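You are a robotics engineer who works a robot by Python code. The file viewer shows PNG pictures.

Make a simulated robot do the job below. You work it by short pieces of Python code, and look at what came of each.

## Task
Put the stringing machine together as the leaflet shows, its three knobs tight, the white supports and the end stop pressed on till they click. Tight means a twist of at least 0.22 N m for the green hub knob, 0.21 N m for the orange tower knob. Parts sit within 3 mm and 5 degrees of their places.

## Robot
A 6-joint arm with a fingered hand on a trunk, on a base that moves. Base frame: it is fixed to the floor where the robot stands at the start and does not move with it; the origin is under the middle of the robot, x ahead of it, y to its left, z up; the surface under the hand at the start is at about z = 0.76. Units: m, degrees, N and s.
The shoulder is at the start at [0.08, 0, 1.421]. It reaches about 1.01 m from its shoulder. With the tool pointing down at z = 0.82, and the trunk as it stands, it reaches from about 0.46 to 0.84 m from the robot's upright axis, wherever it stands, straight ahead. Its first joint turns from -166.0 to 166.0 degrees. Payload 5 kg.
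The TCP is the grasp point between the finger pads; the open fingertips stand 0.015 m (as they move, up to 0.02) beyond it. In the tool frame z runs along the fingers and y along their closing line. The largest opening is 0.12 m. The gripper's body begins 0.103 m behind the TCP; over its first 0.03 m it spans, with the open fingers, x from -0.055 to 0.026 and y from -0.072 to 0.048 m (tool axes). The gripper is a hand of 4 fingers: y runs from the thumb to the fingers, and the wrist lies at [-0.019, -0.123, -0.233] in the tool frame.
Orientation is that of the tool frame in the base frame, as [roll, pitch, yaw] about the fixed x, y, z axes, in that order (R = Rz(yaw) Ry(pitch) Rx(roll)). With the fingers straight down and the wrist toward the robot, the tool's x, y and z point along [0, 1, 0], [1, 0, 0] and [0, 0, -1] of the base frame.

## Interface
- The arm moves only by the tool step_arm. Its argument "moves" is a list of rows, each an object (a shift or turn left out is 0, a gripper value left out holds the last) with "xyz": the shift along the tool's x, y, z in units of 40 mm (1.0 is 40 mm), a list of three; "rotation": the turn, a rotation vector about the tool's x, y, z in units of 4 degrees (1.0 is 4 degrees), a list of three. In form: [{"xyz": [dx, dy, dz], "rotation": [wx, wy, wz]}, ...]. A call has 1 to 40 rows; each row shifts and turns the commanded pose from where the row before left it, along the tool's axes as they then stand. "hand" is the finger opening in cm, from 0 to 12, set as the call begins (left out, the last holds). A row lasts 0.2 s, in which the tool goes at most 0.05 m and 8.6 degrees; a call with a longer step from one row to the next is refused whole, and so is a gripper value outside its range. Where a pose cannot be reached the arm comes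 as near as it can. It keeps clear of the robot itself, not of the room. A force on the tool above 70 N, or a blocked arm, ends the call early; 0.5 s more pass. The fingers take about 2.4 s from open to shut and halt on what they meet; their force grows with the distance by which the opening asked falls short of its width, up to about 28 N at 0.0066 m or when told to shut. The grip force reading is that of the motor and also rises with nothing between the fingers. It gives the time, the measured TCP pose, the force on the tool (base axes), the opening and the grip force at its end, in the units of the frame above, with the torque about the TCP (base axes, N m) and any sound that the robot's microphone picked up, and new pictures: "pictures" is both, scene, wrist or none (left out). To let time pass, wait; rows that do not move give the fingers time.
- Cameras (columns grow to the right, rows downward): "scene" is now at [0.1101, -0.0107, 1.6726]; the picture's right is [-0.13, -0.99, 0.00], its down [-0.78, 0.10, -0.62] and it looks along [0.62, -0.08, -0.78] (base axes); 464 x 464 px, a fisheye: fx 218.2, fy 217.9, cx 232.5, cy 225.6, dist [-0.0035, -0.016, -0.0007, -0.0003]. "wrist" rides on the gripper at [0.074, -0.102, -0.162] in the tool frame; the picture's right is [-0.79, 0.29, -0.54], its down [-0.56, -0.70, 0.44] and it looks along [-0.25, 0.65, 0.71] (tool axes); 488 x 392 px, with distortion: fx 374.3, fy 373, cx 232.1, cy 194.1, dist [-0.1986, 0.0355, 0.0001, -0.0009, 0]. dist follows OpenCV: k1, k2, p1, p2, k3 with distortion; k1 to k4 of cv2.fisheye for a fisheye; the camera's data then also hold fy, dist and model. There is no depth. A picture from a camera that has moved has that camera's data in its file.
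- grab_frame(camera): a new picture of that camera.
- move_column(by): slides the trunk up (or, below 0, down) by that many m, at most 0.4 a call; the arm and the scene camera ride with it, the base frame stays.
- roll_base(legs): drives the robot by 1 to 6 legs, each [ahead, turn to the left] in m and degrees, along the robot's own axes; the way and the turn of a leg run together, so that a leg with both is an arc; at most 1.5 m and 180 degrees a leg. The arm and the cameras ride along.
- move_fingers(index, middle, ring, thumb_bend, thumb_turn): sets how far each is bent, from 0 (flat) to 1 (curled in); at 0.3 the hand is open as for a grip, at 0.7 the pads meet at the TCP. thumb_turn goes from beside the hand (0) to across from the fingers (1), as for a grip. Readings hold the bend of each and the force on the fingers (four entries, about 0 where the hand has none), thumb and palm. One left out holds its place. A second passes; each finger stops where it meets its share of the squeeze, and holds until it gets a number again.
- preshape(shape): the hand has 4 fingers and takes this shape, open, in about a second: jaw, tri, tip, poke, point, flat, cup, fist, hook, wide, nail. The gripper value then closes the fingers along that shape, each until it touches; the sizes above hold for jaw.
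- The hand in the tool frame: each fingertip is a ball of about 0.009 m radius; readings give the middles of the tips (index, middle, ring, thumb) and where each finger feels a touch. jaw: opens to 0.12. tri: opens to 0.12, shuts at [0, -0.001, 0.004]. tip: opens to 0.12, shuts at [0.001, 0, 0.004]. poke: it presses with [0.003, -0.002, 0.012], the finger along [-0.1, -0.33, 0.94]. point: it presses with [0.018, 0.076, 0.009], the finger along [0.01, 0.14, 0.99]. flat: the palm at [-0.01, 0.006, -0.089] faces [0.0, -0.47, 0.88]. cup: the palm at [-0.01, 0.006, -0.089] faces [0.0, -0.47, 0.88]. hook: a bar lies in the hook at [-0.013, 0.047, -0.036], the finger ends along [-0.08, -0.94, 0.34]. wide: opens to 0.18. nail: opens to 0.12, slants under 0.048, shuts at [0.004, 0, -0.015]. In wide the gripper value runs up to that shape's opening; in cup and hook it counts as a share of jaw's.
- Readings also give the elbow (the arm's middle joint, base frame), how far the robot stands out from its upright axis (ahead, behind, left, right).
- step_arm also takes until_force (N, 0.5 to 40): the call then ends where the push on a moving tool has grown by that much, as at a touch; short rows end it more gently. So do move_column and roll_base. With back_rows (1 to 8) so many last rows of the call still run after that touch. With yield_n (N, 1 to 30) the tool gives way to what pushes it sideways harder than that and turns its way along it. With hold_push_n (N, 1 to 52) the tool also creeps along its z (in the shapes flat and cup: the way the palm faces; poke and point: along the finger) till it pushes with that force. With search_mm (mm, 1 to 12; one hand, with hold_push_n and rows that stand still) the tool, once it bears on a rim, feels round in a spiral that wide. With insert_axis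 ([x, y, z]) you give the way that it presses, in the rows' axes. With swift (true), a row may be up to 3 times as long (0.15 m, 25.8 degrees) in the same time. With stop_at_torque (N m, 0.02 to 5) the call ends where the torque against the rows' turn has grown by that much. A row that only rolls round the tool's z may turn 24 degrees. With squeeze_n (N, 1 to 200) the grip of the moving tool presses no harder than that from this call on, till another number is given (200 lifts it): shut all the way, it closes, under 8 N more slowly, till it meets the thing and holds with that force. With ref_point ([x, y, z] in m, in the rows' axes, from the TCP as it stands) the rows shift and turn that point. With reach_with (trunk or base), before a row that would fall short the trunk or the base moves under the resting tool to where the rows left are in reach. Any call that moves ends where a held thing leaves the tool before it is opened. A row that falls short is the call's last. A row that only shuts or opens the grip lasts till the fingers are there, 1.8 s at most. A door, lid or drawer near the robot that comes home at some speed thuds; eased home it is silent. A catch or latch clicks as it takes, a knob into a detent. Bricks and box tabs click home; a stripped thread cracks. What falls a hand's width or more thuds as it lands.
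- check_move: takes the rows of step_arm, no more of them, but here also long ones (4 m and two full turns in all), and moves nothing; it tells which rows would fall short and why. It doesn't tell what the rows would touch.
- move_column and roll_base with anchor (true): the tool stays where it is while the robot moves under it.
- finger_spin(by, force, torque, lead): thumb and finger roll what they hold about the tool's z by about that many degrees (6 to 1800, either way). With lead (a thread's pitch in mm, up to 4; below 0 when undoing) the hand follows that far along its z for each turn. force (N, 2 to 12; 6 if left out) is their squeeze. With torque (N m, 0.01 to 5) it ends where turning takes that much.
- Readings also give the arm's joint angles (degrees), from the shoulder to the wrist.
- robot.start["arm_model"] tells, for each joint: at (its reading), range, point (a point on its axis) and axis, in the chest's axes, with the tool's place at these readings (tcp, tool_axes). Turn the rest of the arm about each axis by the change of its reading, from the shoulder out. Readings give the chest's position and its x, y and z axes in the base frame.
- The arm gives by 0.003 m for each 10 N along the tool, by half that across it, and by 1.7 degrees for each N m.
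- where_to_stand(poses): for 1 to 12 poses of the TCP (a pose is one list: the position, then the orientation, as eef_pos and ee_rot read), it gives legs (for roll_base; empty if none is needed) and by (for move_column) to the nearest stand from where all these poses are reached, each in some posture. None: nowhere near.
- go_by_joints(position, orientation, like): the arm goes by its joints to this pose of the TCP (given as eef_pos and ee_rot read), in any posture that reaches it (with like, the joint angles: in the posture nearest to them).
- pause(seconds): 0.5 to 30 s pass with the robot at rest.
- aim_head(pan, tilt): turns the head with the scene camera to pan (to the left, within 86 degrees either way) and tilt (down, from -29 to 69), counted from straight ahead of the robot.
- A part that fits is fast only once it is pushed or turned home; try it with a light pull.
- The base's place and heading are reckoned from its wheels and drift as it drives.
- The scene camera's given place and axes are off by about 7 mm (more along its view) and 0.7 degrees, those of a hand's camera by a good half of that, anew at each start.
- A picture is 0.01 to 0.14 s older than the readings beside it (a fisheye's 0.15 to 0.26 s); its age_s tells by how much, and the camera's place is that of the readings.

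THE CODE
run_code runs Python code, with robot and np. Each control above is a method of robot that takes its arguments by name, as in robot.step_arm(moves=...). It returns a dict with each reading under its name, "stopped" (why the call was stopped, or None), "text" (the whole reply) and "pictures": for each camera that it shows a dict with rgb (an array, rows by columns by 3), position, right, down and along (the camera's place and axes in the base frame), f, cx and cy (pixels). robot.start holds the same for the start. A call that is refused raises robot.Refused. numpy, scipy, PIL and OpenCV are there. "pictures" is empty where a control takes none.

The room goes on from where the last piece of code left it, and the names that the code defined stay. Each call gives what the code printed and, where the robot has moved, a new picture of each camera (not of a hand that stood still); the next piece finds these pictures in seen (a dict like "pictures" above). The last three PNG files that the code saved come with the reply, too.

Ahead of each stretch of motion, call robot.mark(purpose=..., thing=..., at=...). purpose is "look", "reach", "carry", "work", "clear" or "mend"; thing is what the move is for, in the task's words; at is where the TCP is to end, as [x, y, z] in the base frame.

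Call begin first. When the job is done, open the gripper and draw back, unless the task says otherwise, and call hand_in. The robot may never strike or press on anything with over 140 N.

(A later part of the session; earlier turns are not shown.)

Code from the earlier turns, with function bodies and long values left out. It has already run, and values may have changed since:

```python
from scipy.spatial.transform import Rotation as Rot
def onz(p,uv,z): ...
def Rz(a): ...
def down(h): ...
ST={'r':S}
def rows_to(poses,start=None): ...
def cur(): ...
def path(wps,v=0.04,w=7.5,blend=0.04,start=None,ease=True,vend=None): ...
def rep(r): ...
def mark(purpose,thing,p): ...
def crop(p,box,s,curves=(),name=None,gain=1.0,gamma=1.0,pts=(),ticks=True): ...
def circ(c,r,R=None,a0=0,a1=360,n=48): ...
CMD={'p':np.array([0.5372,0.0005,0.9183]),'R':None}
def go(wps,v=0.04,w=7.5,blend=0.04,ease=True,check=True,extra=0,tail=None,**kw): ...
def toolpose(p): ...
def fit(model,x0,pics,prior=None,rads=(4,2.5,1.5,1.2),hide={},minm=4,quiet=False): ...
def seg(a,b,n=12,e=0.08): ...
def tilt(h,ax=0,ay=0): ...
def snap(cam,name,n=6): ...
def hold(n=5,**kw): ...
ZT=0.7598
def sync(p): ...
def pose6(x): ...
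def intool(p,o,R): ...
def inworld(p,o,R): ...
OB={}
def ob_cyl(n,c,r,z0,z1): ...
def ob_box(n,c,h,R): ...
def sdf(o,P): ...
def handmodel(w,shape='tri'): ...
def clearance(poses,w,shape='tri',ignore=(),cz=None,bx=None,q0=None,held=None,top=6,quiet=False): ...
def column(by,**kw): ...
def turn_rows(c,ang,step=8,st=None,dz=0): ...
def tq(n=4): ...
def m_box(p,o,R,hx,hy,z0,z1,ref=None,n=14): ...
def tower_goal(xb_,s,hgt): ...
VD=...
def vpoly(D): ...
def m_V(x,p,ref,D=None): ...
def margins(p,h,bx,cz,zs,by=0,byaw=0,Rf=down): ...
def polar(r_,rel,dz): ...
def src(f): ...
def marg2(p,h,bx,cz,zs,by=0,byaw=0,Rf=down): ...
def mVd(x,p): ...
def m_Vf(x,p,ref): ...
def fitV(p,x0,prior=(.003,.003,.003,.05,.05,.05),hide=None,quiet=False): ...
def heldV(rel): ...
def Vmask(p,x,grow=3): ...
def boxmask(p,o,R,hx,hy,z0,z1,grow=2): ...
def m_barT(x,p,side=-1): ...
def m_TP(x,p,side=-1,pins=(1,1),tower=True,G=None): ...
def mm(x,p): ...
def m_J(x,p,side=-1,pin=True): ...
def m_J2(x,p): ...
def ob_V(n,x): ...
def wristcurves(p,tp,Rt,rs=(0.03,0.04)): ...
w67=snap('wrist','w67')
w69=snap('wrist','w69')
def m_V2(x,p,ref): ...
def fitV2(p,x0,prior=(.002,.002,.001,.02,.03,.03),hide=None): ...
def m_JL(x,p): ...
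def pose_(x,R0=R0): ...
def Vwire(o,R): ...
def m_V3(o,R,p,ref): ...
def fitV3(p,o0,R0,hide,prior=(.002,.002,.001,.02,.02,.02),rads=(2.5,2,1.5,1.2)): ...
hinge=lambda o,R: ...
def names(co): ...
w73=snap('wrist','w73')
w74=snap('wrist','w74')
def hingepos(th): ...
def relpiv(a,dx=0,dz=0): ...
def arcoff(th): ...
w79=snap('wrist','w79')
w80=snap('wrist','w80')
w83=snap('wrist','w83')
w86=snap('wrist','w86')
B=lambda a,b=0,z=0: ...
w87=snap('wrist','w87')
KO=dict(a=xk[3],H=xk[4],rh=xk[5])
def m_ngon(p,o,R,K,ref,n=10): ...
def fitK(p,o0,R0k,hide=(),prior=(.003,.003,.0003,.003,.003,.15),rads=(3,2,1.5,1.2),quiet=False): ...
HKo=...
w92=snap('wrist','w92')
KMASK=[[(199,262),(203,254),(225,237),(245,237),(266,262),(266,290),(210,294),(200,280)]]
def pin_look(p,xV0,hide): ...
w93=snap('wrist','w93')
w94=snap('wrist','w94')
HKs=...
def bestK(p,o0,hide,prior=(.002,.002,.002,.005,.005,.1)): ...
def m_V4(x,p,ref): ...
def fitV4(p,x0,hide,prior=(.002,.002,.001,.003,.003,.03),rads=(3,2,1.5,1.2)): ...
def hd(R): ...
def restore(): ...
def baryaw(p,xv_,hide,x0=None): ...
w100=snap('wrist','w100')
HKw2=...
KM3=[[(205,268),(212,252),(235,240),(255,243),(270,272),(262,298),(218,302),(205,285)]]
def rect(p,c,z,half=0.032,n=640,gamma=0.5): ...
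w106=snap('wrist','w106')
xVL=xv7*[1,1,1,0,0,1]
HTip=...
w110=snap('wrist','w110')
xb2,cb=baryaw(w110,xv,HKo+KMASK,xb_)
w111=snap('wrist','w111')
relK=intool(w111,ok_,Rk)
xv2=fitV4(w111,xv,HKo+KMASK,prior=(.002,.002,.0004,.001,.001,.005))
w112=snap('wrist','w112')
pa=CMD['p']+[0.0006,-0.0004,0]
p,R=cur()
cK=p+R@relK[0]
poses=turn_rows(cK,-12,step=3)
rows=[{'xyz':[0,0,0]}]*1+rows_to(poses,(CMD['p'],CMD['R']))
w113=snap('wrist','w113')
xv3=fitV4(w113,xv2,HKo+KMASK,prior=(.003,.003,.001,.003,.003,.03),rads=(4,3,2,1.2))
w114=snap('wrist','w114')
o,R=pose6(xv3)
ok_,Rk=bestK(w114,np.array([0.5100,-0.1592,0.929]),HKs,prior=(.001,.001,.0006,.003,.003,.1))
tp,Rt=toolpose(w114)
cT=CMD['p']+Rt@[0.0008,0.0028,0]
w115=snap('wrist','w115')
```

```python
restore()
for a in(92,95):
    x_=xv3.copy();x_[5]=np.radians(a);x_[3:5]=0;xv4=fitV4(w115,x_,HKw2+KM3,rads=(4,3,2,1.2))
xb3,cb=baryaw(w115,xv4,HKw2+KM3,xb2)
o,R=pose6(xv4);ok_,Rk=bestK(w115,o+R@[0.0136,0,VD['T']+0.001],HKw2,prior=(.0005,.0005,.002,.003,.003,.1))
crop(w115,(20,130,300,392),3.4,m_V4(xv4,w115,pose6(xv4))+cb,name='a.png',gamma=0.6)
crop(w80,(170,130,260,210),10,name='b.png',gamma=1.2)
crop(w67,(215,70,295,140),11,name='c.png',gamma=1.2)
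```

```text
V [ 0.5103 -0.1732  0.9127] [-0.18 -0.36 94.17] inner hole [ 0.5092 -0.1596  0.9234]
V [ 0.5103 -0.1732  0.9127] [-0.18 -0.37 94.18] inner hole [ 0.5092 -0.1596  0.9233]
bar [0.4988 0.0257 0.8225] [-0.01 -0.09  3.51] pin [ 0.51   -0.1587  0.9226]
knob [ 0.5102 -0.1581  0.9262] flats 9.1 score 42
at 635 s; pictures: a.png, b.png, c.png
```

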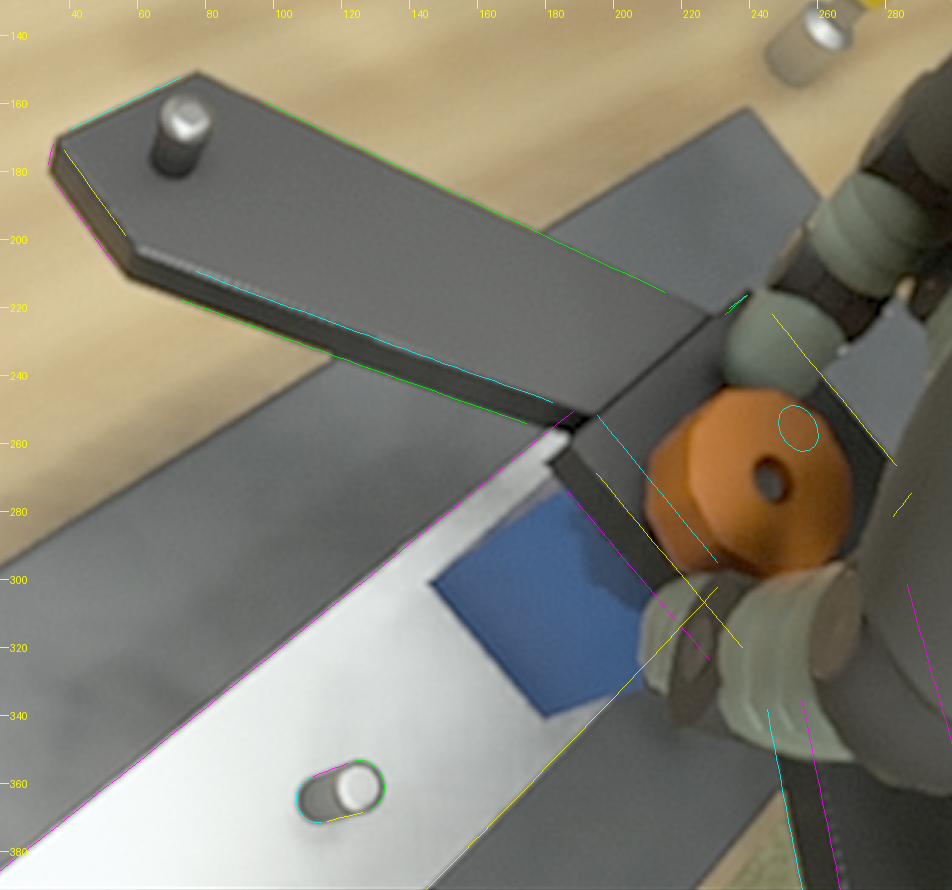

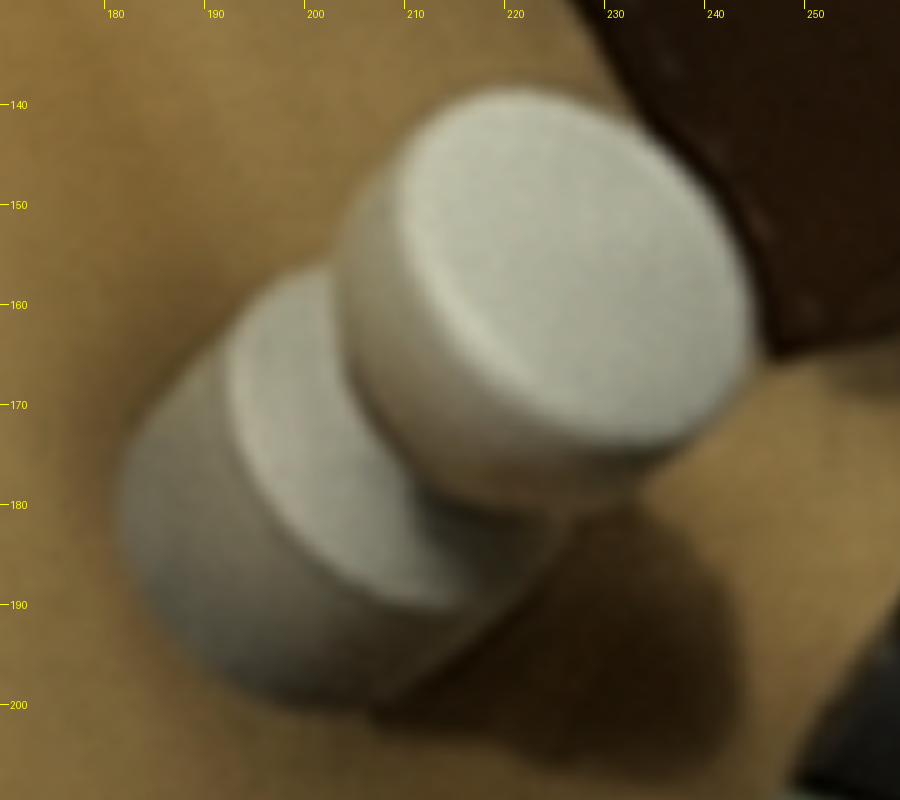

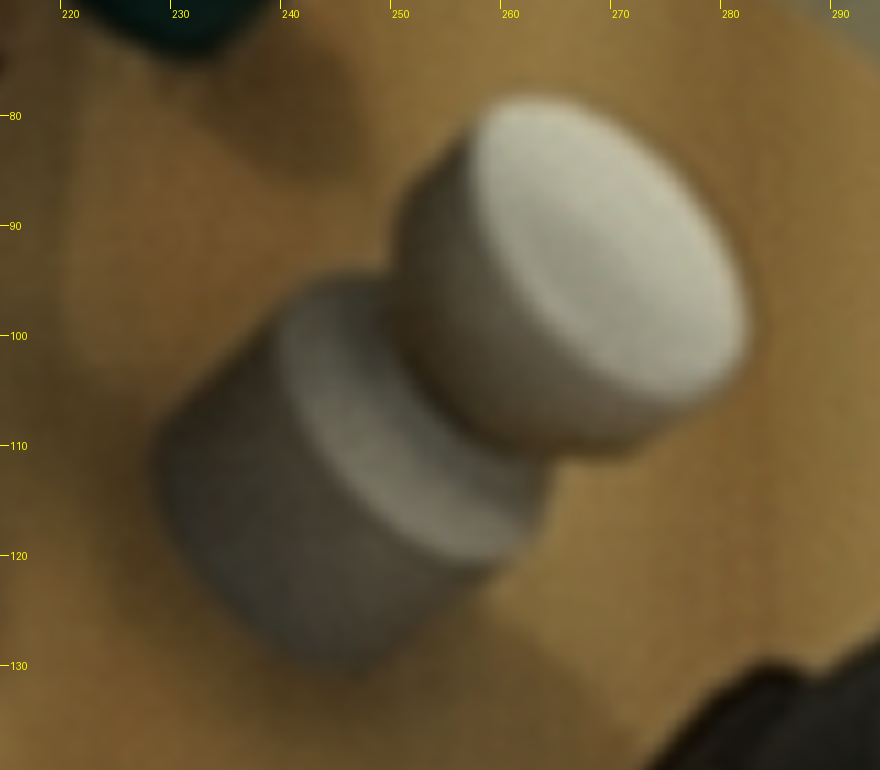

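```python
xVR=xv4*[1,1,1,0,0,1];xVR[2]=0.9138;ob_V('VR',xVR);ob_cyl('knobR',ok_[:2],0.0162,0.925,0.943)
def m_spool(p,o,R,S,ref=None,parts='all'):
    ref=ref or (o,R);cl=ref[1].T@(p['position']-ref[0]);a=np.degrees(np.arctan2(cl[1],cl[0]));r=S['r']
    out=[circ(o+R@[0,0,S['H']-0.0003],r,R,a+95,a+265,22),circ(o+R@[0,0,S['H']],r-0.0004,R,a-75,a+75,18),circ(o+R@[0,0,S['z2']],r,R,a-75,a+75,18),circ(o+R@[0,0,S['z1']],r,R,a-85,a+85,18),circ(o+R@[0,0,0.0003],r,R,a-80,a+80,18)]
    for s in(1,-1):
        t=np.radians(a+s*86);d=np.array([r*np.cos(t),r*np.sin(t),0])
        out+=[seg(o+R@(d+[0,0,0]),o+R@(d+[0,0,S['z1']]),7,0.15),seg(o+R@(d+[0,0,S['z2']]),o+R@(d+[0,0,S['H']]),5,0.15)]
    return out
def mS(x,p):
    c={'w80':x[0:2],'w79':x[2:4],'w67':x[4:6],'w69':x[6:8]}[p['name']]
    return m_spool(p,np.r_[c,ZT],np.eye(3),dict(r=x[8],z1=x[9],z2=x[10],H=x[11]),(np.r_[c0S[p['name']],ZT],np.eye(3)))
c0S={'w80':onz(w80,(227,156.5),0.7945)[:2],'w79':onz(w79,(180,183.5),0.7945)[:2],'w67':onz(w67,(270,92),0.7945)[:2],'w69':onz(w69,(249,110),0.7945)[:2]};print(c0S)
xs=fit(mS,np.r_[np.concatenate([c0S[k] for k in('w80','w79','w67','w69')]),0.0115,0.0145,0.0265,0.0347],[w80,w79,w67,w69],prior=[.002]*8+[.001,.003,.003,.002],rads=(3,2,1.5,1.2),minm=2)
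SP=dict(r=xs[8],z1=xs[9],z2=xs[10],H=xs[11]);print(SP)
crop(w80,(170,130,260,210),10,mS(xs,w80),name='a.png');crop(w67,(215,70,295,140),11,mS(xs,w67),name='b.png')
```

```text
{'w80': array([0.62553597, 0.39025906]), 'w79': array([0.62443094, 0.38922932]), 'w67': array([0.84069784, 0.41484717]), 'w69': array([0.84048841, 0.41374161])}
fit [0.6259, 0.3903, 0.6251, 0.3895, 0.8407, 0.4147, 0.8414, 0.416, 0.012, 0.015, 0.0271, 0.0349] sd(e-3) [0.1, 0.05, 0.08, 0.05, 0.09, 0.14, 0.08, 0.13, 0.02, 0.11, 0.12, 0.09] n 453 med px 0.19
{'r': np.float64(0.012045092846299149), 'z1': np.float64(0.015035352055115638), 'z2': np.float64(0.027065139034758018), 'H': np.float64(0.034870222552504736)}
at 635 s; pictures: a.png, b.png
```

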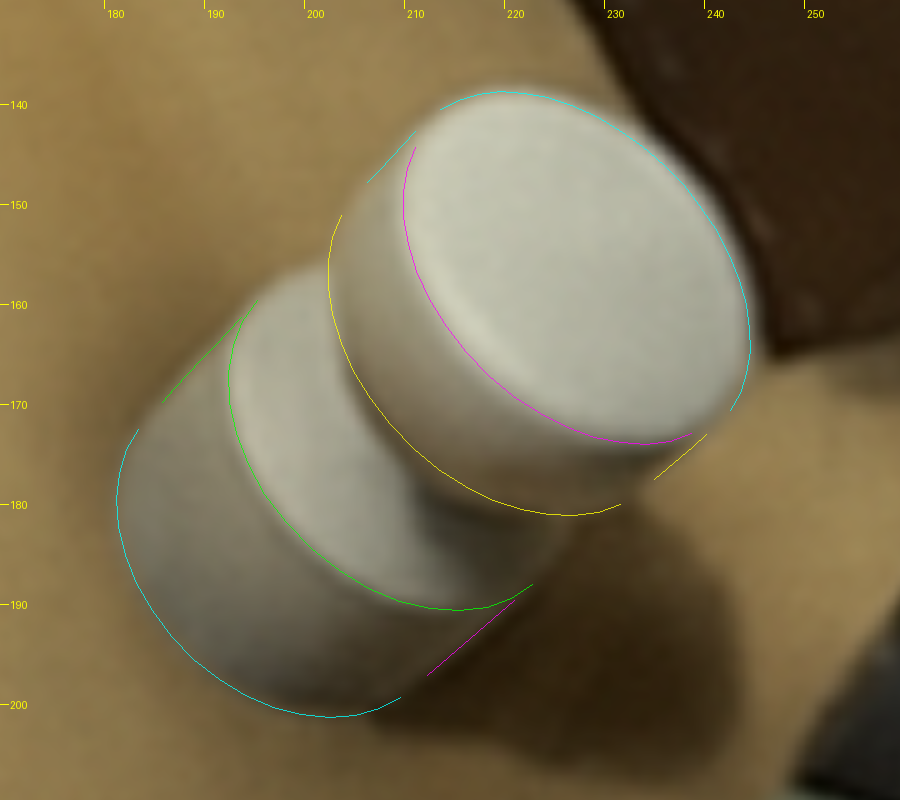

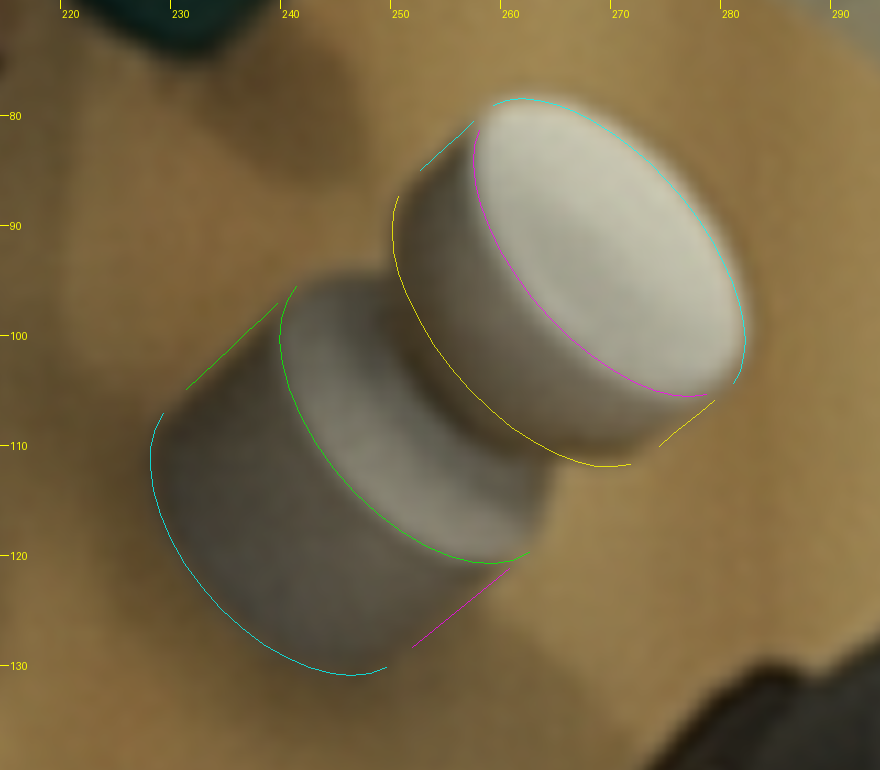

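```python
crop(w87,(0,0,125,120),7,name='a.png',gamma=0.8)
crop(w110,(65,25,165,130),8,name='b.png',gamma=0.8)
crop(w83,(295,50,460,130),6,name='c.png',gamma=0.8)
print(OB['block'],OB['white3'])
```

```text
('b', array([0.705, 0.06 , 0.805]), array([0.03 , 0.027, 0.045]), array([[ 0.9961947 ,  0.08715574,  0.        ],
       [-0.08715574,  0.9961947 , -0.        ],
       [-0.        ,  0.        ,  1.        ]])) ('c', array([0.72877033, 0.11778677]), 0.012, 0.76, 0.796)
at 635 s; pictures: a.png, b.png, c.png
```

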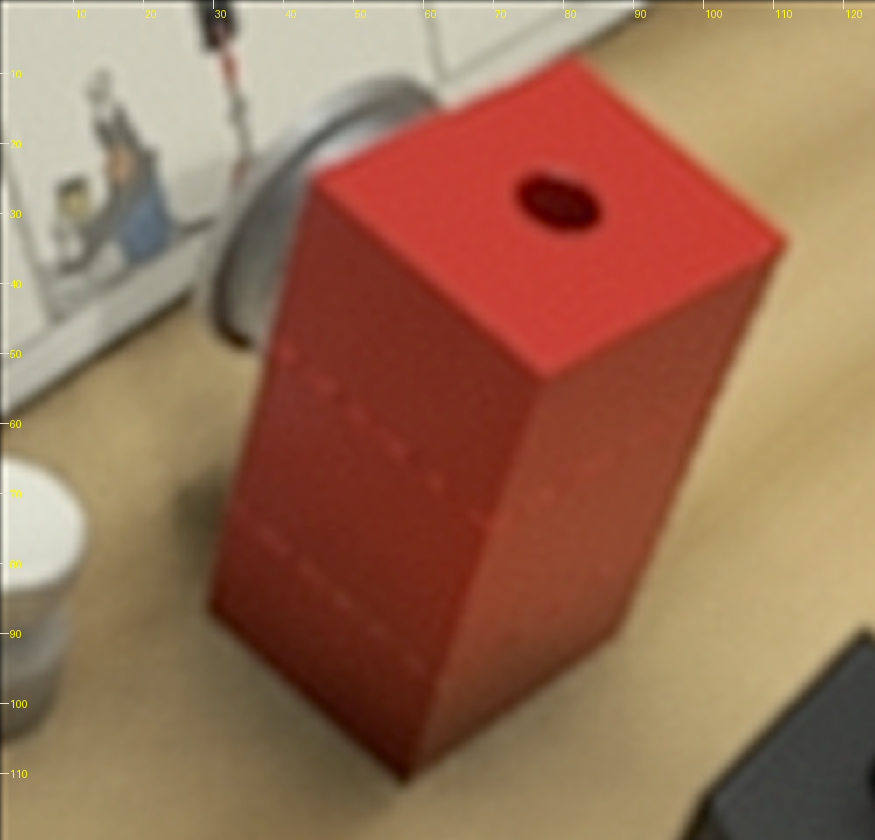

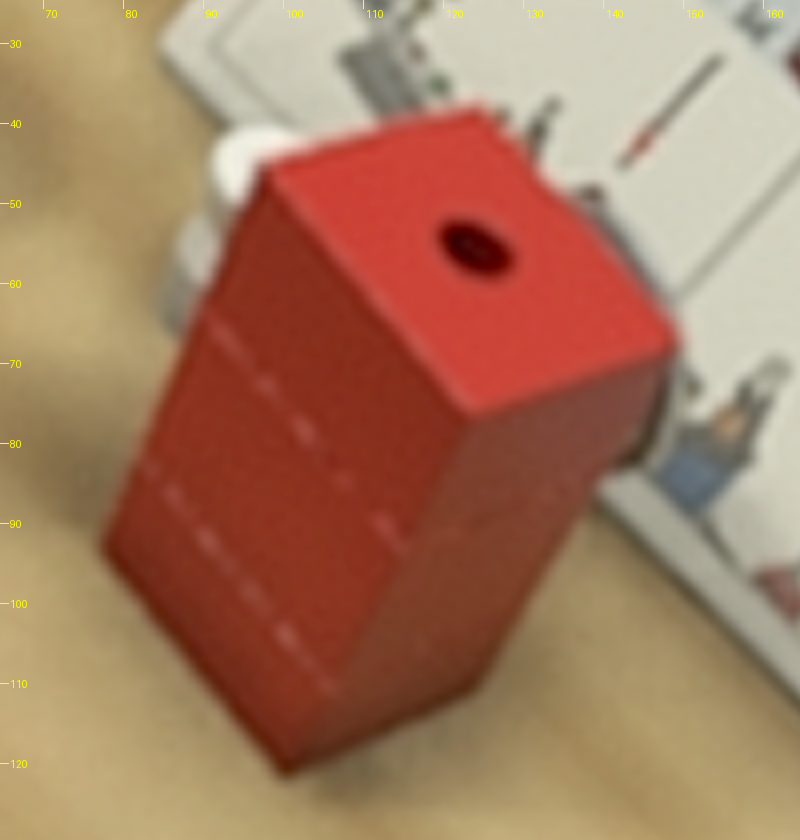

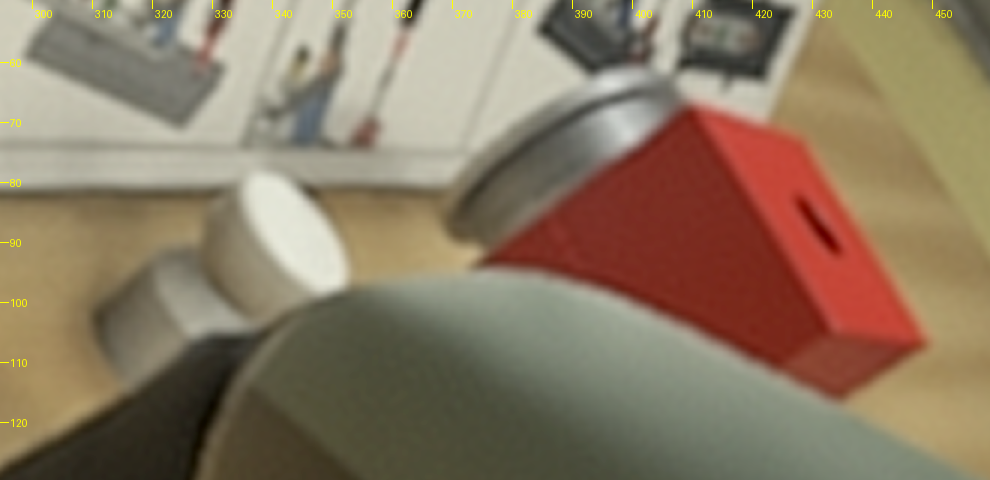

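```python
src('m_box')
pics=[w87,w86,w110,w111,w100,w106]
o0b=np.array([0.698,0.0595,ZT]);R0b=Rz(-4)
def mB(x,p):
    i=[q['name'] for q in pics].index(p['name']);o=o0b+[x[0],x[1],0]+np.r_[x[7+2*i:9+2*i],0];R=Rz(np.degrees(x[2]))@R0b
    return m_box(p,o,R,x[3],x[4],0,x[5],(o0b,R0b))+[circ(o+R@[0,0,x[5]],x[6],R,n=16)]
hideB={'w100':[[(225,130),(262,130),(270,165),(250,200),(200,200)],[(262,200),(300,140),(335,100),(488,100),(488,392)]],'w106':[[(165,150),(210,155),(212,190),(170,200)]],'w86':[[(90,85),(130,80),(170,130),(110,150)]]}
xB=fit(mB,[0,0,0,0.022,0.026,0.089,0.005]+[0]*12,pics,prior=[.004,.004,.1,.003,.003,.003,.001]+[.001]*12,hide=hideB,rads=(4,3,2,1.2),minm=3)
oB=o0b+[xB[0],xB[1],0];RB=Rz(np.degrees(xB[2]))@R0b;BK=dict(hx=xB[3],hy=xB[4],H=xB[5],rh=xB[6]);print(oB.round(4),np.degrees(xB[2])-4,BK)
def drum(o,R,x): 
    Rd=R@np.array([[0,0,1],[1,0,0],[0,1,0.]]);return [circ(o+R@[BK['hx']+d,x[3],x[0]],x[1],Rd,n=60) for d in(x[2],x[2]-0.003)]
xd_=[0.058,0.029,0.02,0]
crop(w87,(0,0,125,120),7,mB(xB,w87)+drum(oB,RB,xd_),name='a.png',gamma=0.8)
crop(w83,(295,50,460,130),6,m_box(w83,oB,RB,BK['hx'],BK['hy'],0,BK['H'])+drum(oB,RB,xd_),name='b.png',gamma=0.8)
def fitS(p,c,hide=(),prior=(.003,.003,.0003,.002,.002),R0s=np.eye(3),rads=(3,2,1.5,1.2),quiet=True):
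    o0=np.array(c,float);ps=lambda x:(o0+x[:3],Rot.from_rotvec([x[3],x[4],0]).as_matrix()@R0s)
    x=fit(lambda x,q:m_spool(q,*ps(x),SP,(o0,R0s)),np.zeros(5),[p],prior=prior,hide={p['name']:list(hide)},rads=rads,minm=1.5,quiet=quiet)
    return ps(x)
for p_ in(w73,w74,w100,w106): print('white3',p_['name'],fitS(p_,[0.729,0.118,ZT])[0].round(4))
for p_ in(w92,w93,w94): print('white1',p_['name'],fitS(p_,[0.449,0.446,ZT],rads=(5,3,2,1.2))[0].round(4),'white2',fitS(p_,[0.625,0.389,ZT])[0].round(4))
```

```text
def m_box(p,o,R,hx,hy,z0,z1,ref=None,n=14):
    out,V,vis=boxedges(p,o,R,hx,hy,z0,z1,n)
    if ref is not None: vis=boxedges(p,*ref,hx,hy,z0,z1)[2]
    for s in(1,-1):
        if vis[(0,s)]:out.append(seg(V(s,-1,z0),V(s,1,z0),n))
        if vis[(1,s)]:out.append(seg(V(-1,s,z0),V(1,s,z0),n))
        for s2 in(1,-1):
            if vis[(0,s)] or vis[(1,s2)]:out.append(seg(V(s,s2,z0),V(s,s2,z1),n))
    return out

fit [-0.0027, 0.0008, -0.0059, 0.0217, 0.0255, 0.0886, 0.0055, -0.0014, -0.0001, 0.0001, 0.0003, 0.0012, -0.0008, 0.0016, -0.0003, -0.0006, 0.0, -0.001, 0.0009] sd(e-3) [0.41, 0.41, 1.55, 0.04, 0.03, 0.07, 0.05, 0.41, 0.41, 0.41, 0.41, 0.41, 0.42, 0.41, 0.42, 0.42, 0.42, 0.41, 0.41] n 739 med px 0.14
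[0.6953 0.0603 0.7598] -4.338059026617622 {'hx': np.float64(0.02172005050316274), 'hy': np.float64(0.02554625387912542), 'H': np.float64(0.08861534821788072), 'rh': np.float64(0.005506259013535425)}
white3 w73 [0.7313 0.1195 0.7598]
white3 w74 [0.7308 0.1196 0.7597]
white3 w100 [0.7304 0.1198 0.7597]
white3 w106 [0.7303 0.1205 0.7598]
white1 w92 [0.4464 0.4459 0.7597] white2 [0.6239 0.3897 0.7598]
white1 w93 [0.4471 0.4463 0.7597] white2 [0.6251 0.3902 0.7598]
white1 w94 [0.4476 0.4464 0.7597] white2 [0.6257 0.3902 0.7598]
at 635 s; pictures: a.png, b.png
```

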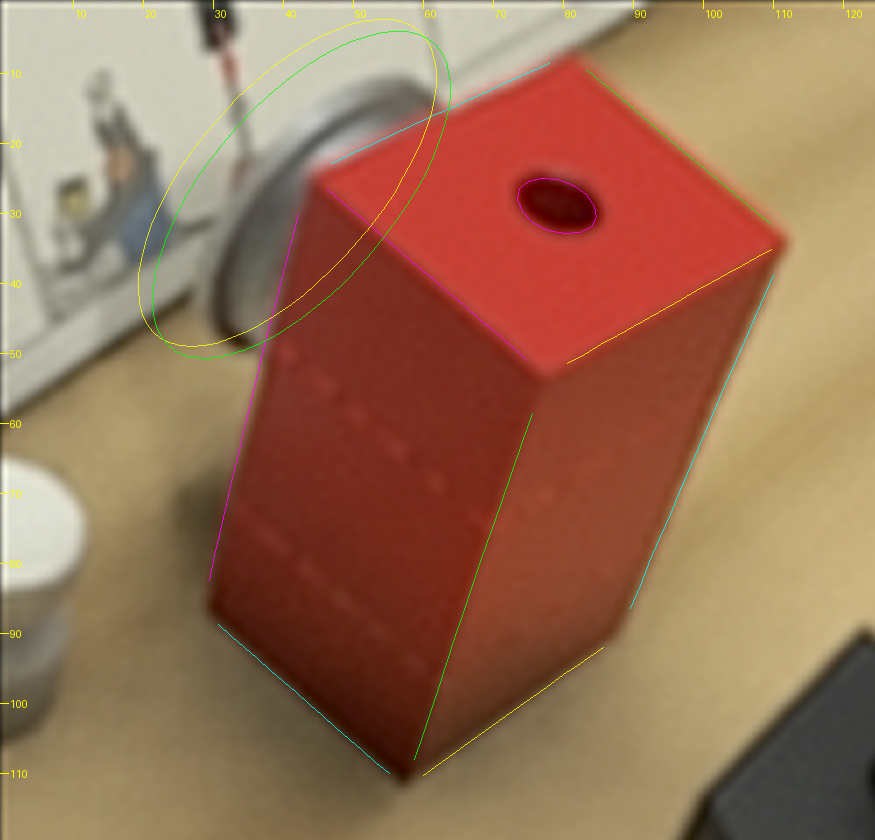

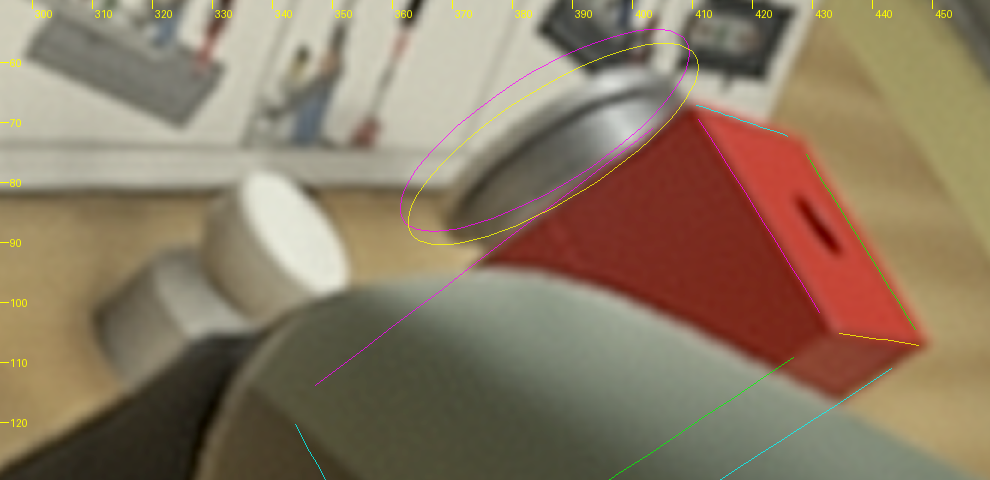

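```python
ob_box('block',oB+[0,0,0.0443],[0.022,0.026,0.0443],RB);ob_box('drum',oB+RB@[0.029,0,0.056],[0.008,0.024,0.024],RB)
W1=np.array([0.4472,0.4462,0]);W2=np.array([0.625,0.390,0]);W3=np.array([0.7307,0.1198,0]);W4=np.array([0.841,0.415,0])
for n_,c in(('white1',W1),('white2',W2),('white3',W3),('white4',W4)):ob_cyl(n_,c,0.012,0.76,0.795)
def handclear(p,R,w,shape='tip',ignore=()):
    H,Hr,Hn=handmodel(w,shape);P=p+H@R.T;out=[]
    for n,ob in OB.items():
        if n in ignore:continue
        d=sdf(ob,P)-Hr;i=d.argmin();out.append((d[i],n,Hn[i]))
    return sorted(out)
res=[]
for h in range(-90,91,10):
    for ax in(-20,-10,0,10):
        for ay in(-20,-10,0,10,20):
            R=tilt(h,ax,ay);p=W3+[0,0,ZT+0.021]-R@[0,0,0.004]
            c=handclear(p,R,0.036,ignore=('table','white3'));res.append((c[0][0],h,ax,ay,c[0][1:],c[1]))
for ax in(0,-10,-20):
  for ay in(-20,-10,0,10,20):
    b=sorted([r_ for r_ in res if r_[2]==ax and r_[3]==ay],key=lambda t:-t[0])[:3];print(ax,ay,[(r_[1],round(r_[0]*1e3),r_[4]) for r_ in b])
```

```text
0 -20 [(0, 7, ('leaflet', 'finger')), (-10, 5, ('leaflet', 'finger')), (-20, 4, ('leaflet', 'finger'))]
0 -10 [(0, 3, ('drum', 'curled')), (-10, 1, ('drum', 'curled')), (-20, -2, ('drum', 'curled'))]
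0 0 [(20, -1, ('block', 'thumb')), (10, -4, ('drum', 'curled')), (0, -6, ('drum', 'curled'))]
0 10 [(10, -7, ('drum', 'curled')), (90, -11, ('drum', 'thumb')), (20, -12, ('block', 'thumb'))]
0 20 [(90, -6, ('drum', 'thumb')), (80, -12, ('drum', 'thumb')), (0, -14, ('drum', 'curled'))]
-10 -20 [(-20, 6, ('VLw1', 'wrist')), (-30, 4, ('drum', 'curled')), (30, 1, ('VLw1', 'camera'))]
-10 -10 [(-10, -3, ('VLp1', 'wrist')), (-20, -3, ('VLp1', 'wrist')), (-90, -3, ('drum', 'finger'))]
-10 0 [(-90, -8, ('drum', 'finger')), (-10, -8, ('drum', 'curled')), (-80, -9, ('block', 'curled'))]
-10 10 [(-80, -11, ('block', 'curled')), (90, -12, ('drum', 'thumb')), (-90, -12, ('drum', 'finger'))]
-10 20 [(90, -10, ('drum', 'thumb')), (-90, -13, ('drum', 'finger')), (-80, -14, ('drum', 'finger'))]
-20 -20 [(-80, 6, ('block', 'curled')), (20, 6, ('block', 'curled')), (-70, 4, ('block', 'curled'))]
-20 -10 [(-80, 3, ('block', 'curled')), (-90, 3, ('drum', 'finger')), (-70, 0, ('block', 'curled'))]
-20 0 [(-80, 0, ('block', 'curled')), (-90, -2, ('drum', 'finger')), (-70, -5, ('block', 'curled'))]
-20 10 [(-80, -3, ('drum', 'finger')), (-90, -3, ('drum', 'finger')), (-70, -9, ('block', 'curled'))]
-20 20 [(-80, -6, ('block', 'finger')), (-90, -6, ('block', 'finger')), (90, -10, ('drum', 'thumb'))]
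at 635 s; pictures: none, as the robot has not moved
```

```python
for zg in(0.021,0.031):
    res=[]
    for h in range(-30,31,5):
        for ax in(-10,-7.5,-5,-2.5,0):
            for ay in(-30,-25,-20,-15):
                R=tilt(h,ax,ay);p=W3+[0,0,ZT+zg]-R@[0,0,0.004]
                c=handclear(p,R,0.034,ignore=('table','white3'));res.append((c[0][0],h,ax,ay,c))
    for ay in(-15,-20,-25,-30):
        b=sorted([r_ for r_ in res if r_[3]==ay],key=lambda t:-t[0])[:2]
        for r_ in b:print(zg,'h',r_[1],'ax',r_[2],'ay',ay,[(round(d*1e3),n,m) for d,n,m in r_[4][:4]])
def tippin(xv,s):
    o,R=pose6(xv);return o+R@[VD['ps'],s*0.1,VD['T']]
print([tippin(xVR,s).round(4) for s in(1,-1)],[tippin(xVL,s).round(4) for s in(1,-1)])
```

```text
0.021 h 5 ax 0 ay -15 [(9, 'leaflet', 'finger'), (9, 'drum', 'curled'), (9, 'VLw1', 'camera'), (12, 'block', 'curled')]
0.021 h 0 ax 0 ay -15 [(8, 'drum', 'curled'), (9, 'leaflet', 'finger'), (11, 'block', 'curled'), (19, 'VLw1', 'camera')]
0.021 h -10 ax -5 ay -20 [(10, 'leaflet', 'finger'), (10, 'drum', 'curled'), (11, 'VLw1', 'wrist'), (11, 'VLp1', 'wrist')]
0.021 h 0 ax -2.5 ay -20 [(9, 'leaflet', 'finger'), (12, 'drum', 'curled'), (12, 'VLp1', 'wrist'), (15, 'block', 'curled')]
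0.021 h -15 ax -7.5 ay -25 [(10, 'leaflet', 'finger'), (11, 'VLw1', 'wrist'), (13, 'weight', 'thumb'), (14, 'drum', 'curled')]
0.021 h 10 ax 0 ay -25 [(9, 'leaflet', 'finger'), (9, 'VLw1', 'camera'), (10, 'VLp1', 'wrist'), (19, 'drum', 'curled')]
0.021 h -10 ax -7.5 ay -30 [(8, 'VLw1', 'wrist'), (9, 'leaflet', 'finger'), (10, 'weight', 'thumb'), (16, 'VLp1', 'wrist')]
0.021 h 5 ax 0 ay -30 [(8, 'leaflet', 'finger'), (9, 'VLw1', 'wrist'), (12, 'VLp1', 'wrist'), (21, 'weight', 'thumb')]
0.031 h 5 ax 0 ay -15 [(9, 'drum', 'curled'), (13, 'block', 'curled'), (14, 'leaflet', 'finger'), (16, 'VLw1', 'camera')]
0.031 h 5 ax -2.5 ay -15 [(9, 'drum', 'curled'), (9, 'VLw1', 'camera'), (12, 'block', 'curled'), (12, 'VLp1', 'camera')]
0.031 h 5 ax 0 ay -20 [(14, 'leaflet', 'finger'), (14, 'drum', 'curled'), (17, 'block', 'curled'), (19, 'VLw1', 'camera')]
0.031 h 0 ax 0 ay -20 [(13, 'leaflet', 'finger'), (13, 'drum', 'curled'), (17, 'block', 'curled'), (28, 'VLp1', 'wrist')]
0.031 h -20 ax -10 ay -25 [(15, 'weight', 'thumb'), (16, 'block', 'curled'), (16, 'drum', 'curled'), (16, 'leaflet', 'finger')]
0.031 h -15 ax -7.5 ay -25 [(15, 'leaflet', 'finger'), (16, 'block', 'curled'), (16, 'drum', 'curled'), (18, 'VLw1', 'wrist')]
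0.031 h -10 ax -7.5 ay -30 [(14, 'leaflet', 'finger'), (15, 'VLw1', 'wrist'), (17, 'weight', 'thumb'), (19, 'VLp1', 'wrist')]
0.031 h -15 ax -10 ay -30 [(14, 'weight', 'thumb'), (15, 'leaflet', 'finger'), (16, 'VLw1', 'wrist'), (20, 'block', 'curled')]
[array([ 0.4067, -0.1271,  0.9245]), array([ 0.6061, -0.1125,  0.9245])] [array([0.5878, 0.1775, 0.9249]), array([0.3881, 0.1657, 0.9249])]
at 635 s; pictures: none, as the robot has not moved
```

```python
TRn=tippin(xVR,1);TRf=tippin(xVR,-1);TLf=tippin(xVL,1);TLn=tippin(xVL,-1)
Rf3=lambda h:tilt(h,-1,-18)
for cz in(1.35,1.365,1.38):
    print(cz,'W3',marg2(W3*[1,1,0],0,-0.1014,cz,(0.785,0.83),Rf=Rf3)[0],marg2(W3,0,-0.1014,cz,(0.785,),Rf=Rf3)[1].round(0),'W2',marg2(W2,31,-0.1014,cz,(0.785,0.83))[0])
    print('   TRn',[(h,marg2(TRn*[1,1,0],h,-0.1014,cz,(0.949,0.99),Rf=Rf3)[0]) for h in(-60,-40,-20,0,20)])
    print('   TLn',[(h,marg2(TLn*[1,1,0],h,-0.1014,cz,(0.949,0.99))[0]) for h in(0,20,40)],'TLf',[(h,marg2(TLf*[1,1,0],h,-0.1014,cz,(0.949,0.99))[0]) for h in(0,20,40)])
```

```text
1.35 W3 m36(j2) [-15.  45.  38. -30. -52.  22.] W2 m46(j2)
   TRn [(-60, '  --   '), (-40, 'm 0(j4)'), (-20, 'm 6(j4)'), (0, 'm 8(j2)'), (20, 'm 8(j4)')]
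   TLn [(0, 'm 2(j4)'), (20, 'm 4(j4)'), (40, 'm 3(j4)')] TLf [(0, 'm17(j4)'), (20, 'm19(j4)'), (40, 'm17(j4)')]
1.365 W3 m30(j2) [-15.  47.  32. -32. -49.  24.] W2 m42(j2)
   TRn [(-60, '  --   '), (-40, 'm 3(j4)'), (-20, 'm 9(j4)'), (0, 'm 9(j2)'), (20, 'm10(j2)')]
   TLn [(0, 'm 5(j4)'), (20, 'm 7(j4)'), (40, 'm 5(j4)')] TLf [(0, 'm19(j4)'), (20, 'm21(j4)'), (40, 'm19(j4)')]
1.38 W3 m23(j2) [-15.  49.  25. -35. -44.  28.] W2 m38(j2)
   TRn [(-60, '  --   '), (-40, 'm 5(j4)'), (-20, 'm12(j4)'), (0, 'm10(j2)'), (20, 'm11(j2)')]
   TLn [(0, 'm 8(j4)'), (20, 'm10(j4)'), (40, 'm 8(j4)')] TLf [(0, 'm21(j4)'), (20, 'm23(j4)'), (40, 'm21(j4)')]
at 635 s; pictures: none, as the robot has not moved
```

```python
sync(w115)
R3=Rf3(0);G3=W3+[0,0,ZT+0.021]-R3@[0,0,0.004]
p0=CMD['p'].copy()
wps=[(p0+[0,0,0.045],down(-60)),(np.array([0.62,-0.03,0.99]),tilt(-25,0,-7)),(G3+[-0.01,-0.005,0.15],R3),(G3+[0,0,0.09],R3)]
poses=path(wps,0.04,7.5,0.035,start=(CMD['p'],CMD['R']))
q,err,best=clearance(poses[1:],0.038,shape='tip');print(len(poses));assert err<1e-3
clearance([(G3+[0,0,z],R3) for z in(0.05,0.035,0.02,0.01,0)],0.034,shape='tip',cz=1.38,q0=q,ignore=('table','white3'))
mark('clear','orange tower knob (right)',p0+[0,0,0.045])
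go([(p0+[0,0,0.002],None)],ease=False,hand=4.0,check=False) if False else None
mark('reach','white support 1',G3)
go(wps,v=0.04,w=7.5,blend=0.035,hand=3.9)
column(-0.041)
w116=snap('wrist','w116');s116=snap('scene','s116')
os_,Rs=fitS(w116,W3+[0,0,ZT],HTip);print(os_.round(4))
crop(w116,(130,170,330,370),5,m_spool(w116,os_,Rs,SP)+m_box(w116,oB,RB,BK['hx'],BK['hy'],0,BK['H']),name='a.png',gamma=0.8)
```

```text
ik err 0.0000 elbow x 0.24 q [-16.0, 44.0, 43.0, -29.0, -55.0, 19.0] min margin 16 step 9 | knobR-finger 25mm@0, block-thumb 30mm@13, pin_iR-finger 35mm@0, VRp-1-finger 38mm@3, drum-thumb 40mm@13, VRw-1-finger 40mm@0
15
ik err 0.0000 elbow x 0.38 q [-16.0, 49.0, 24.0, -35.0, -44.0, 29.0] min margin 22 step 6 | leaflet-finger 9mm@4, drum-curled 10mm@4, VLp1-arm 12mm@4, VLw1-arm 12mm@4, block-curled 14mm@4, weight-thumb 30mm@4
t=638.1 p [0.7296, 0.1207, 0.8729] h 0.2 tilt [-17.9, -1.1] F [0.7, 1.3, 0.2] M [0.02, -0.02, 0.03] w 0.0421 ff [0.0, 0.0, 0.0, 0.1, 0.0, 0.0] cz 1.4216  {"joints allow a turn about the tool's z of": [20.0, -50.0]}
   read-cmd mm [-1.1, -0.3, -1.7] deg [0.1, -0.1, -0.1]
t=639.2 p [0.7283, 0.1227, 0.8334] h 0.2 tilt [-18.1, -1.0] F [-0.3, -0.5, 0.5] M [-0.01, -0.02, -0.04] w 0.0421 ff [0.0, 0.0, 0.1, 0.0, 0.1, 0.0] cz 1.379  
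   read-cmd mm [-2.0, 1.7, 0.3]
[0.732  0.1198 0.7596]
at 639 s; pictures: scene, wrist, a.png
```

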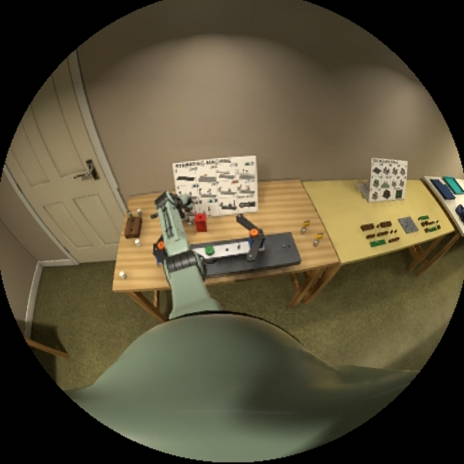

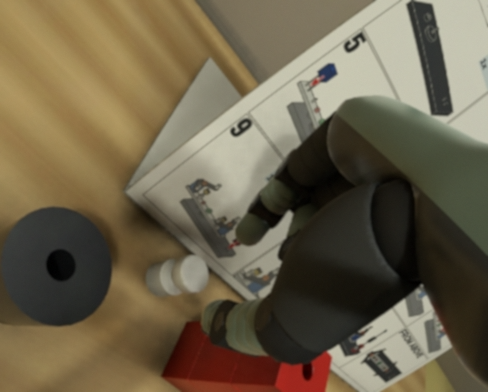

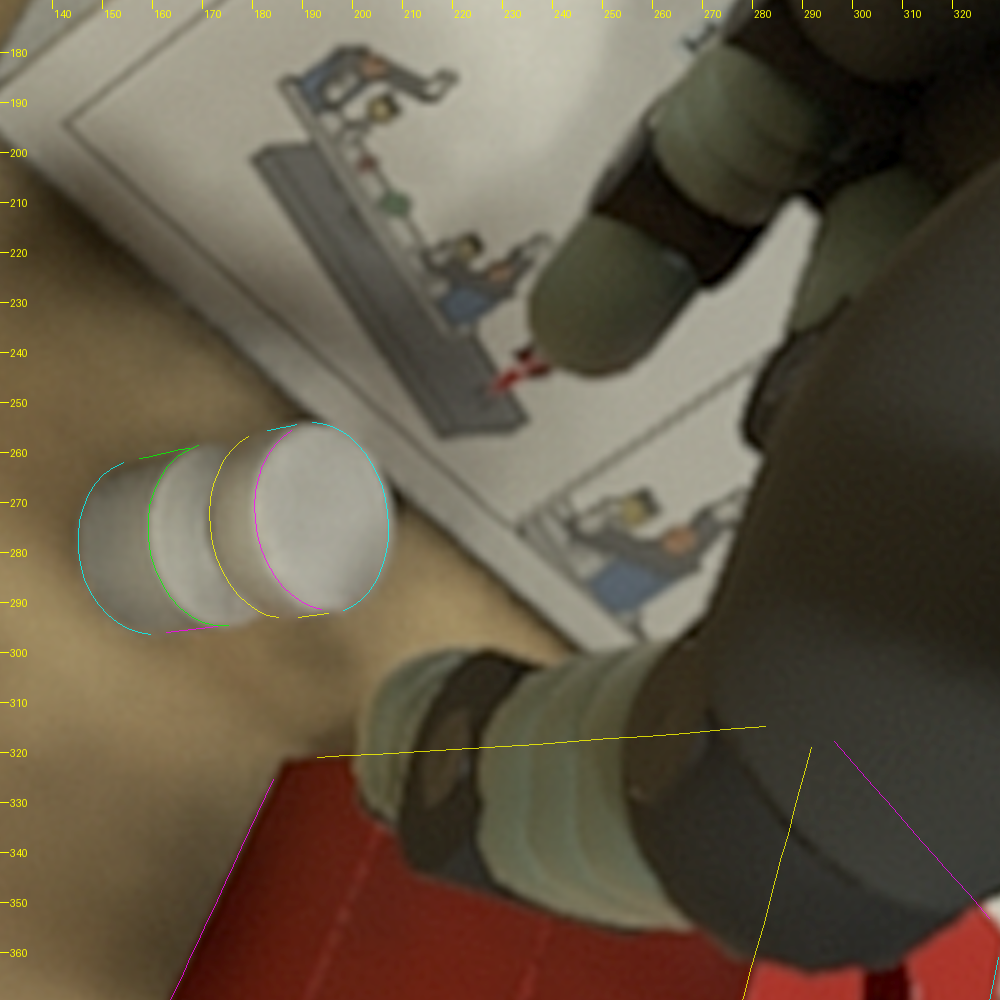

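```python
sync(w116)
PC=np.array([0.001,0.0,0.004])
G3=np.r_[os_[:2],ZT+0.0213]-R3@PC
go([(G3+[0,0,0.032],R3)],v=0.006,hand=3.4)
r=go([(G3,R3)],v=0.004,until_force=2.5)
w117=snap('wrist','w117')
HT34=[[(198,392),(200,312),(212,294),(246,293),(272,288),(282,258),(262,248),(248,248),(232,241),(232,215),(250,185),(275,155),(335,100),(488,100),(488,392)]]
os_,Rs=fitS(w117,os_,HT34);rl=intool(w117,os_+[0,0,0.021],Rs);print(os_.round(4),'groove in tool',rl[0].round(4),ST['r']['fingertips'])
crop(w117,(150,170,330,370),5,m_spool(w117,os_,Rs,SP),name='a.png',gamma=0.7)
```

```text
t=640.7 p [0.7331, 0.1203, 0.8174] h 0.8 tilt [-17.9, -1.2] F [0.5, 0.9, 0.5] M [-0.0, 0.02, -0.04] w 0.0311 ff [0.0, 0.0, 0.0, 0.1, 0.0, 0.0] cz 1.379  {"joints allow a turn about the tool's z of": [20.0, -40.0]}
   read-cmd mm [1.2, 0.3, 0.2] deg [0.1, 0.0, 0.47]
t=643.2 p [0.7319, 0.1197, 0.7851] h 0.6 tilt [-17.9, -1.1] F [-0.1, -0.2, 0.9] M [0.01, -0.0, 0.01] w 0.0318 ff [0.0, 0.0, 0.0, 0.1, 0.0, 0.0] cz 1.379  {"joints allow a turn about the tool's z of": [0.0, -30.0]}
   read-cmd mm [-0.0, -0.4, -0.1] deg [0.1, 0.0, 0.27]
[0.7328 0.1185 0.76  ] groove in tool [0.     0.0009 0.0042] [[0.0016, 0.0268, 0.0052], [-0.0119, -0.0048, -0.0554], [-0.0328, -0.0091, -0.0656], [0.0003, -0.0273, 0.0039]]
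at 643 s; pictures: scene, wrist, a.png
```

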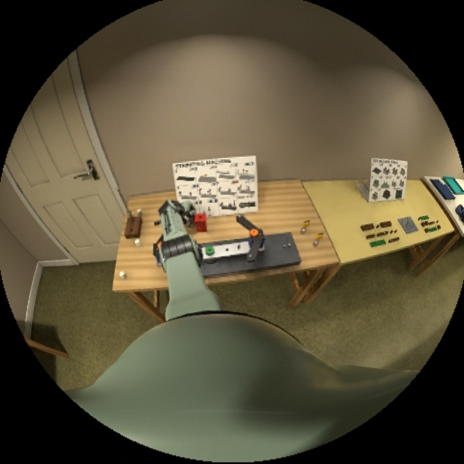

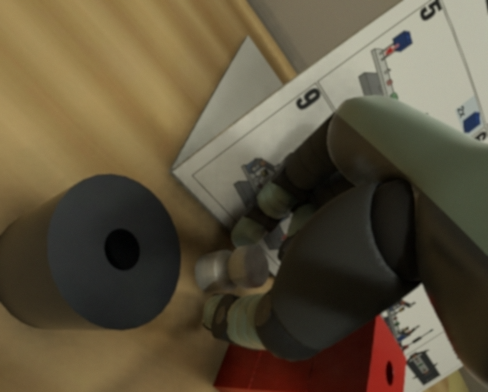

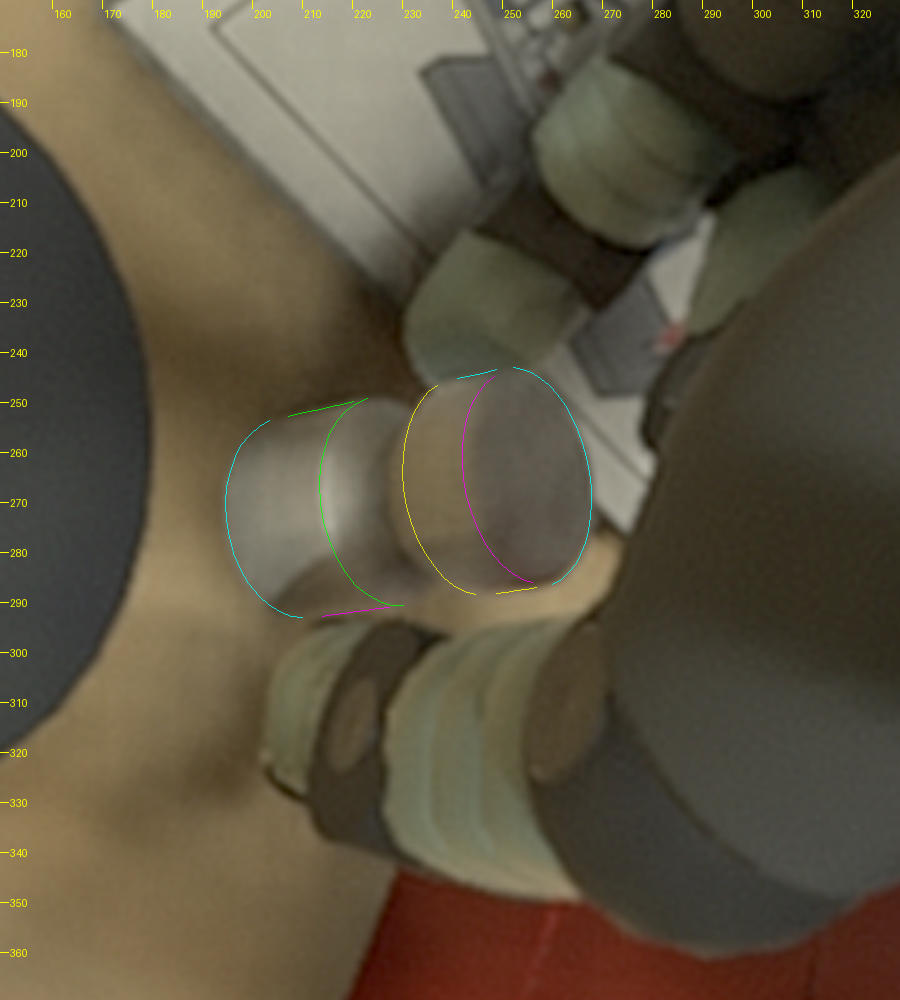

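```python
r=hold(5,hand=0,squeeze_n=14);print(ST['r']['fingertips'])
w118=snap('wrist','w118')
HS20=[[(200,392),(202,305),(214,284),(246,283),(272,280),(280,258),(268,250),(262,243),(244,246),(234,252),(227,245),(229,222),(250,195),(275,155),(335,100),(488,100),(488,392)]]
os_,Rs=fitS(w118,os_,HS20,prior=(.002,.002,.0004,.03,.03),quiet=False);relS=intool(w118,os_,Rs);print(os_.round(4),Rs[:,2].round(3),(relS[0]+relS[1][:,2]*0.021).round(4))
crop(w118,(180,200,300,340),7,m_spool(w118,os_,Rs,SP),name='a.png',gamma=0.6)
```

```text
t=645.2 p [0.7318, 0.1196, 0.7854] h 0.7 tilt [-17.9, -1.2] F [0.0, -0.5, 1.1] M [-0.08, -0.01, -0.01] w 0.0165 ff [12.4, 0.0, 0.0, 0.0, 12.9, 0.0] cz 1.379  {'mean force': [0.07, 0.07, 0.54], 'touch': [[0.0019, 0.0116, 0.0053], None, None, [0.0005, -0.011, 0.004]], "joints allow a turn about the tool's z of": [0.0, -30.0]}
[[0.0022, 0.0156, 0.0058], [-0.0121, -0.0038, -0.0677], [-0.0332, -0.0065, -0.0765], [0.0007, -0.017, 0.0028]]
fit [-0.0026, 0.0006, 0.0007, -0.0057, 0.0655] sd(e-3) [0.25, 0.24, 0.27, 6.32, 8.65] n 62 med px 0.17
[0.7303 0.1191 0.7607] [0.065 0.006 0.998] [ 0.0006 -0.0002  0.0035]
at 645 s; pictures: scene, wrist, a.png
```

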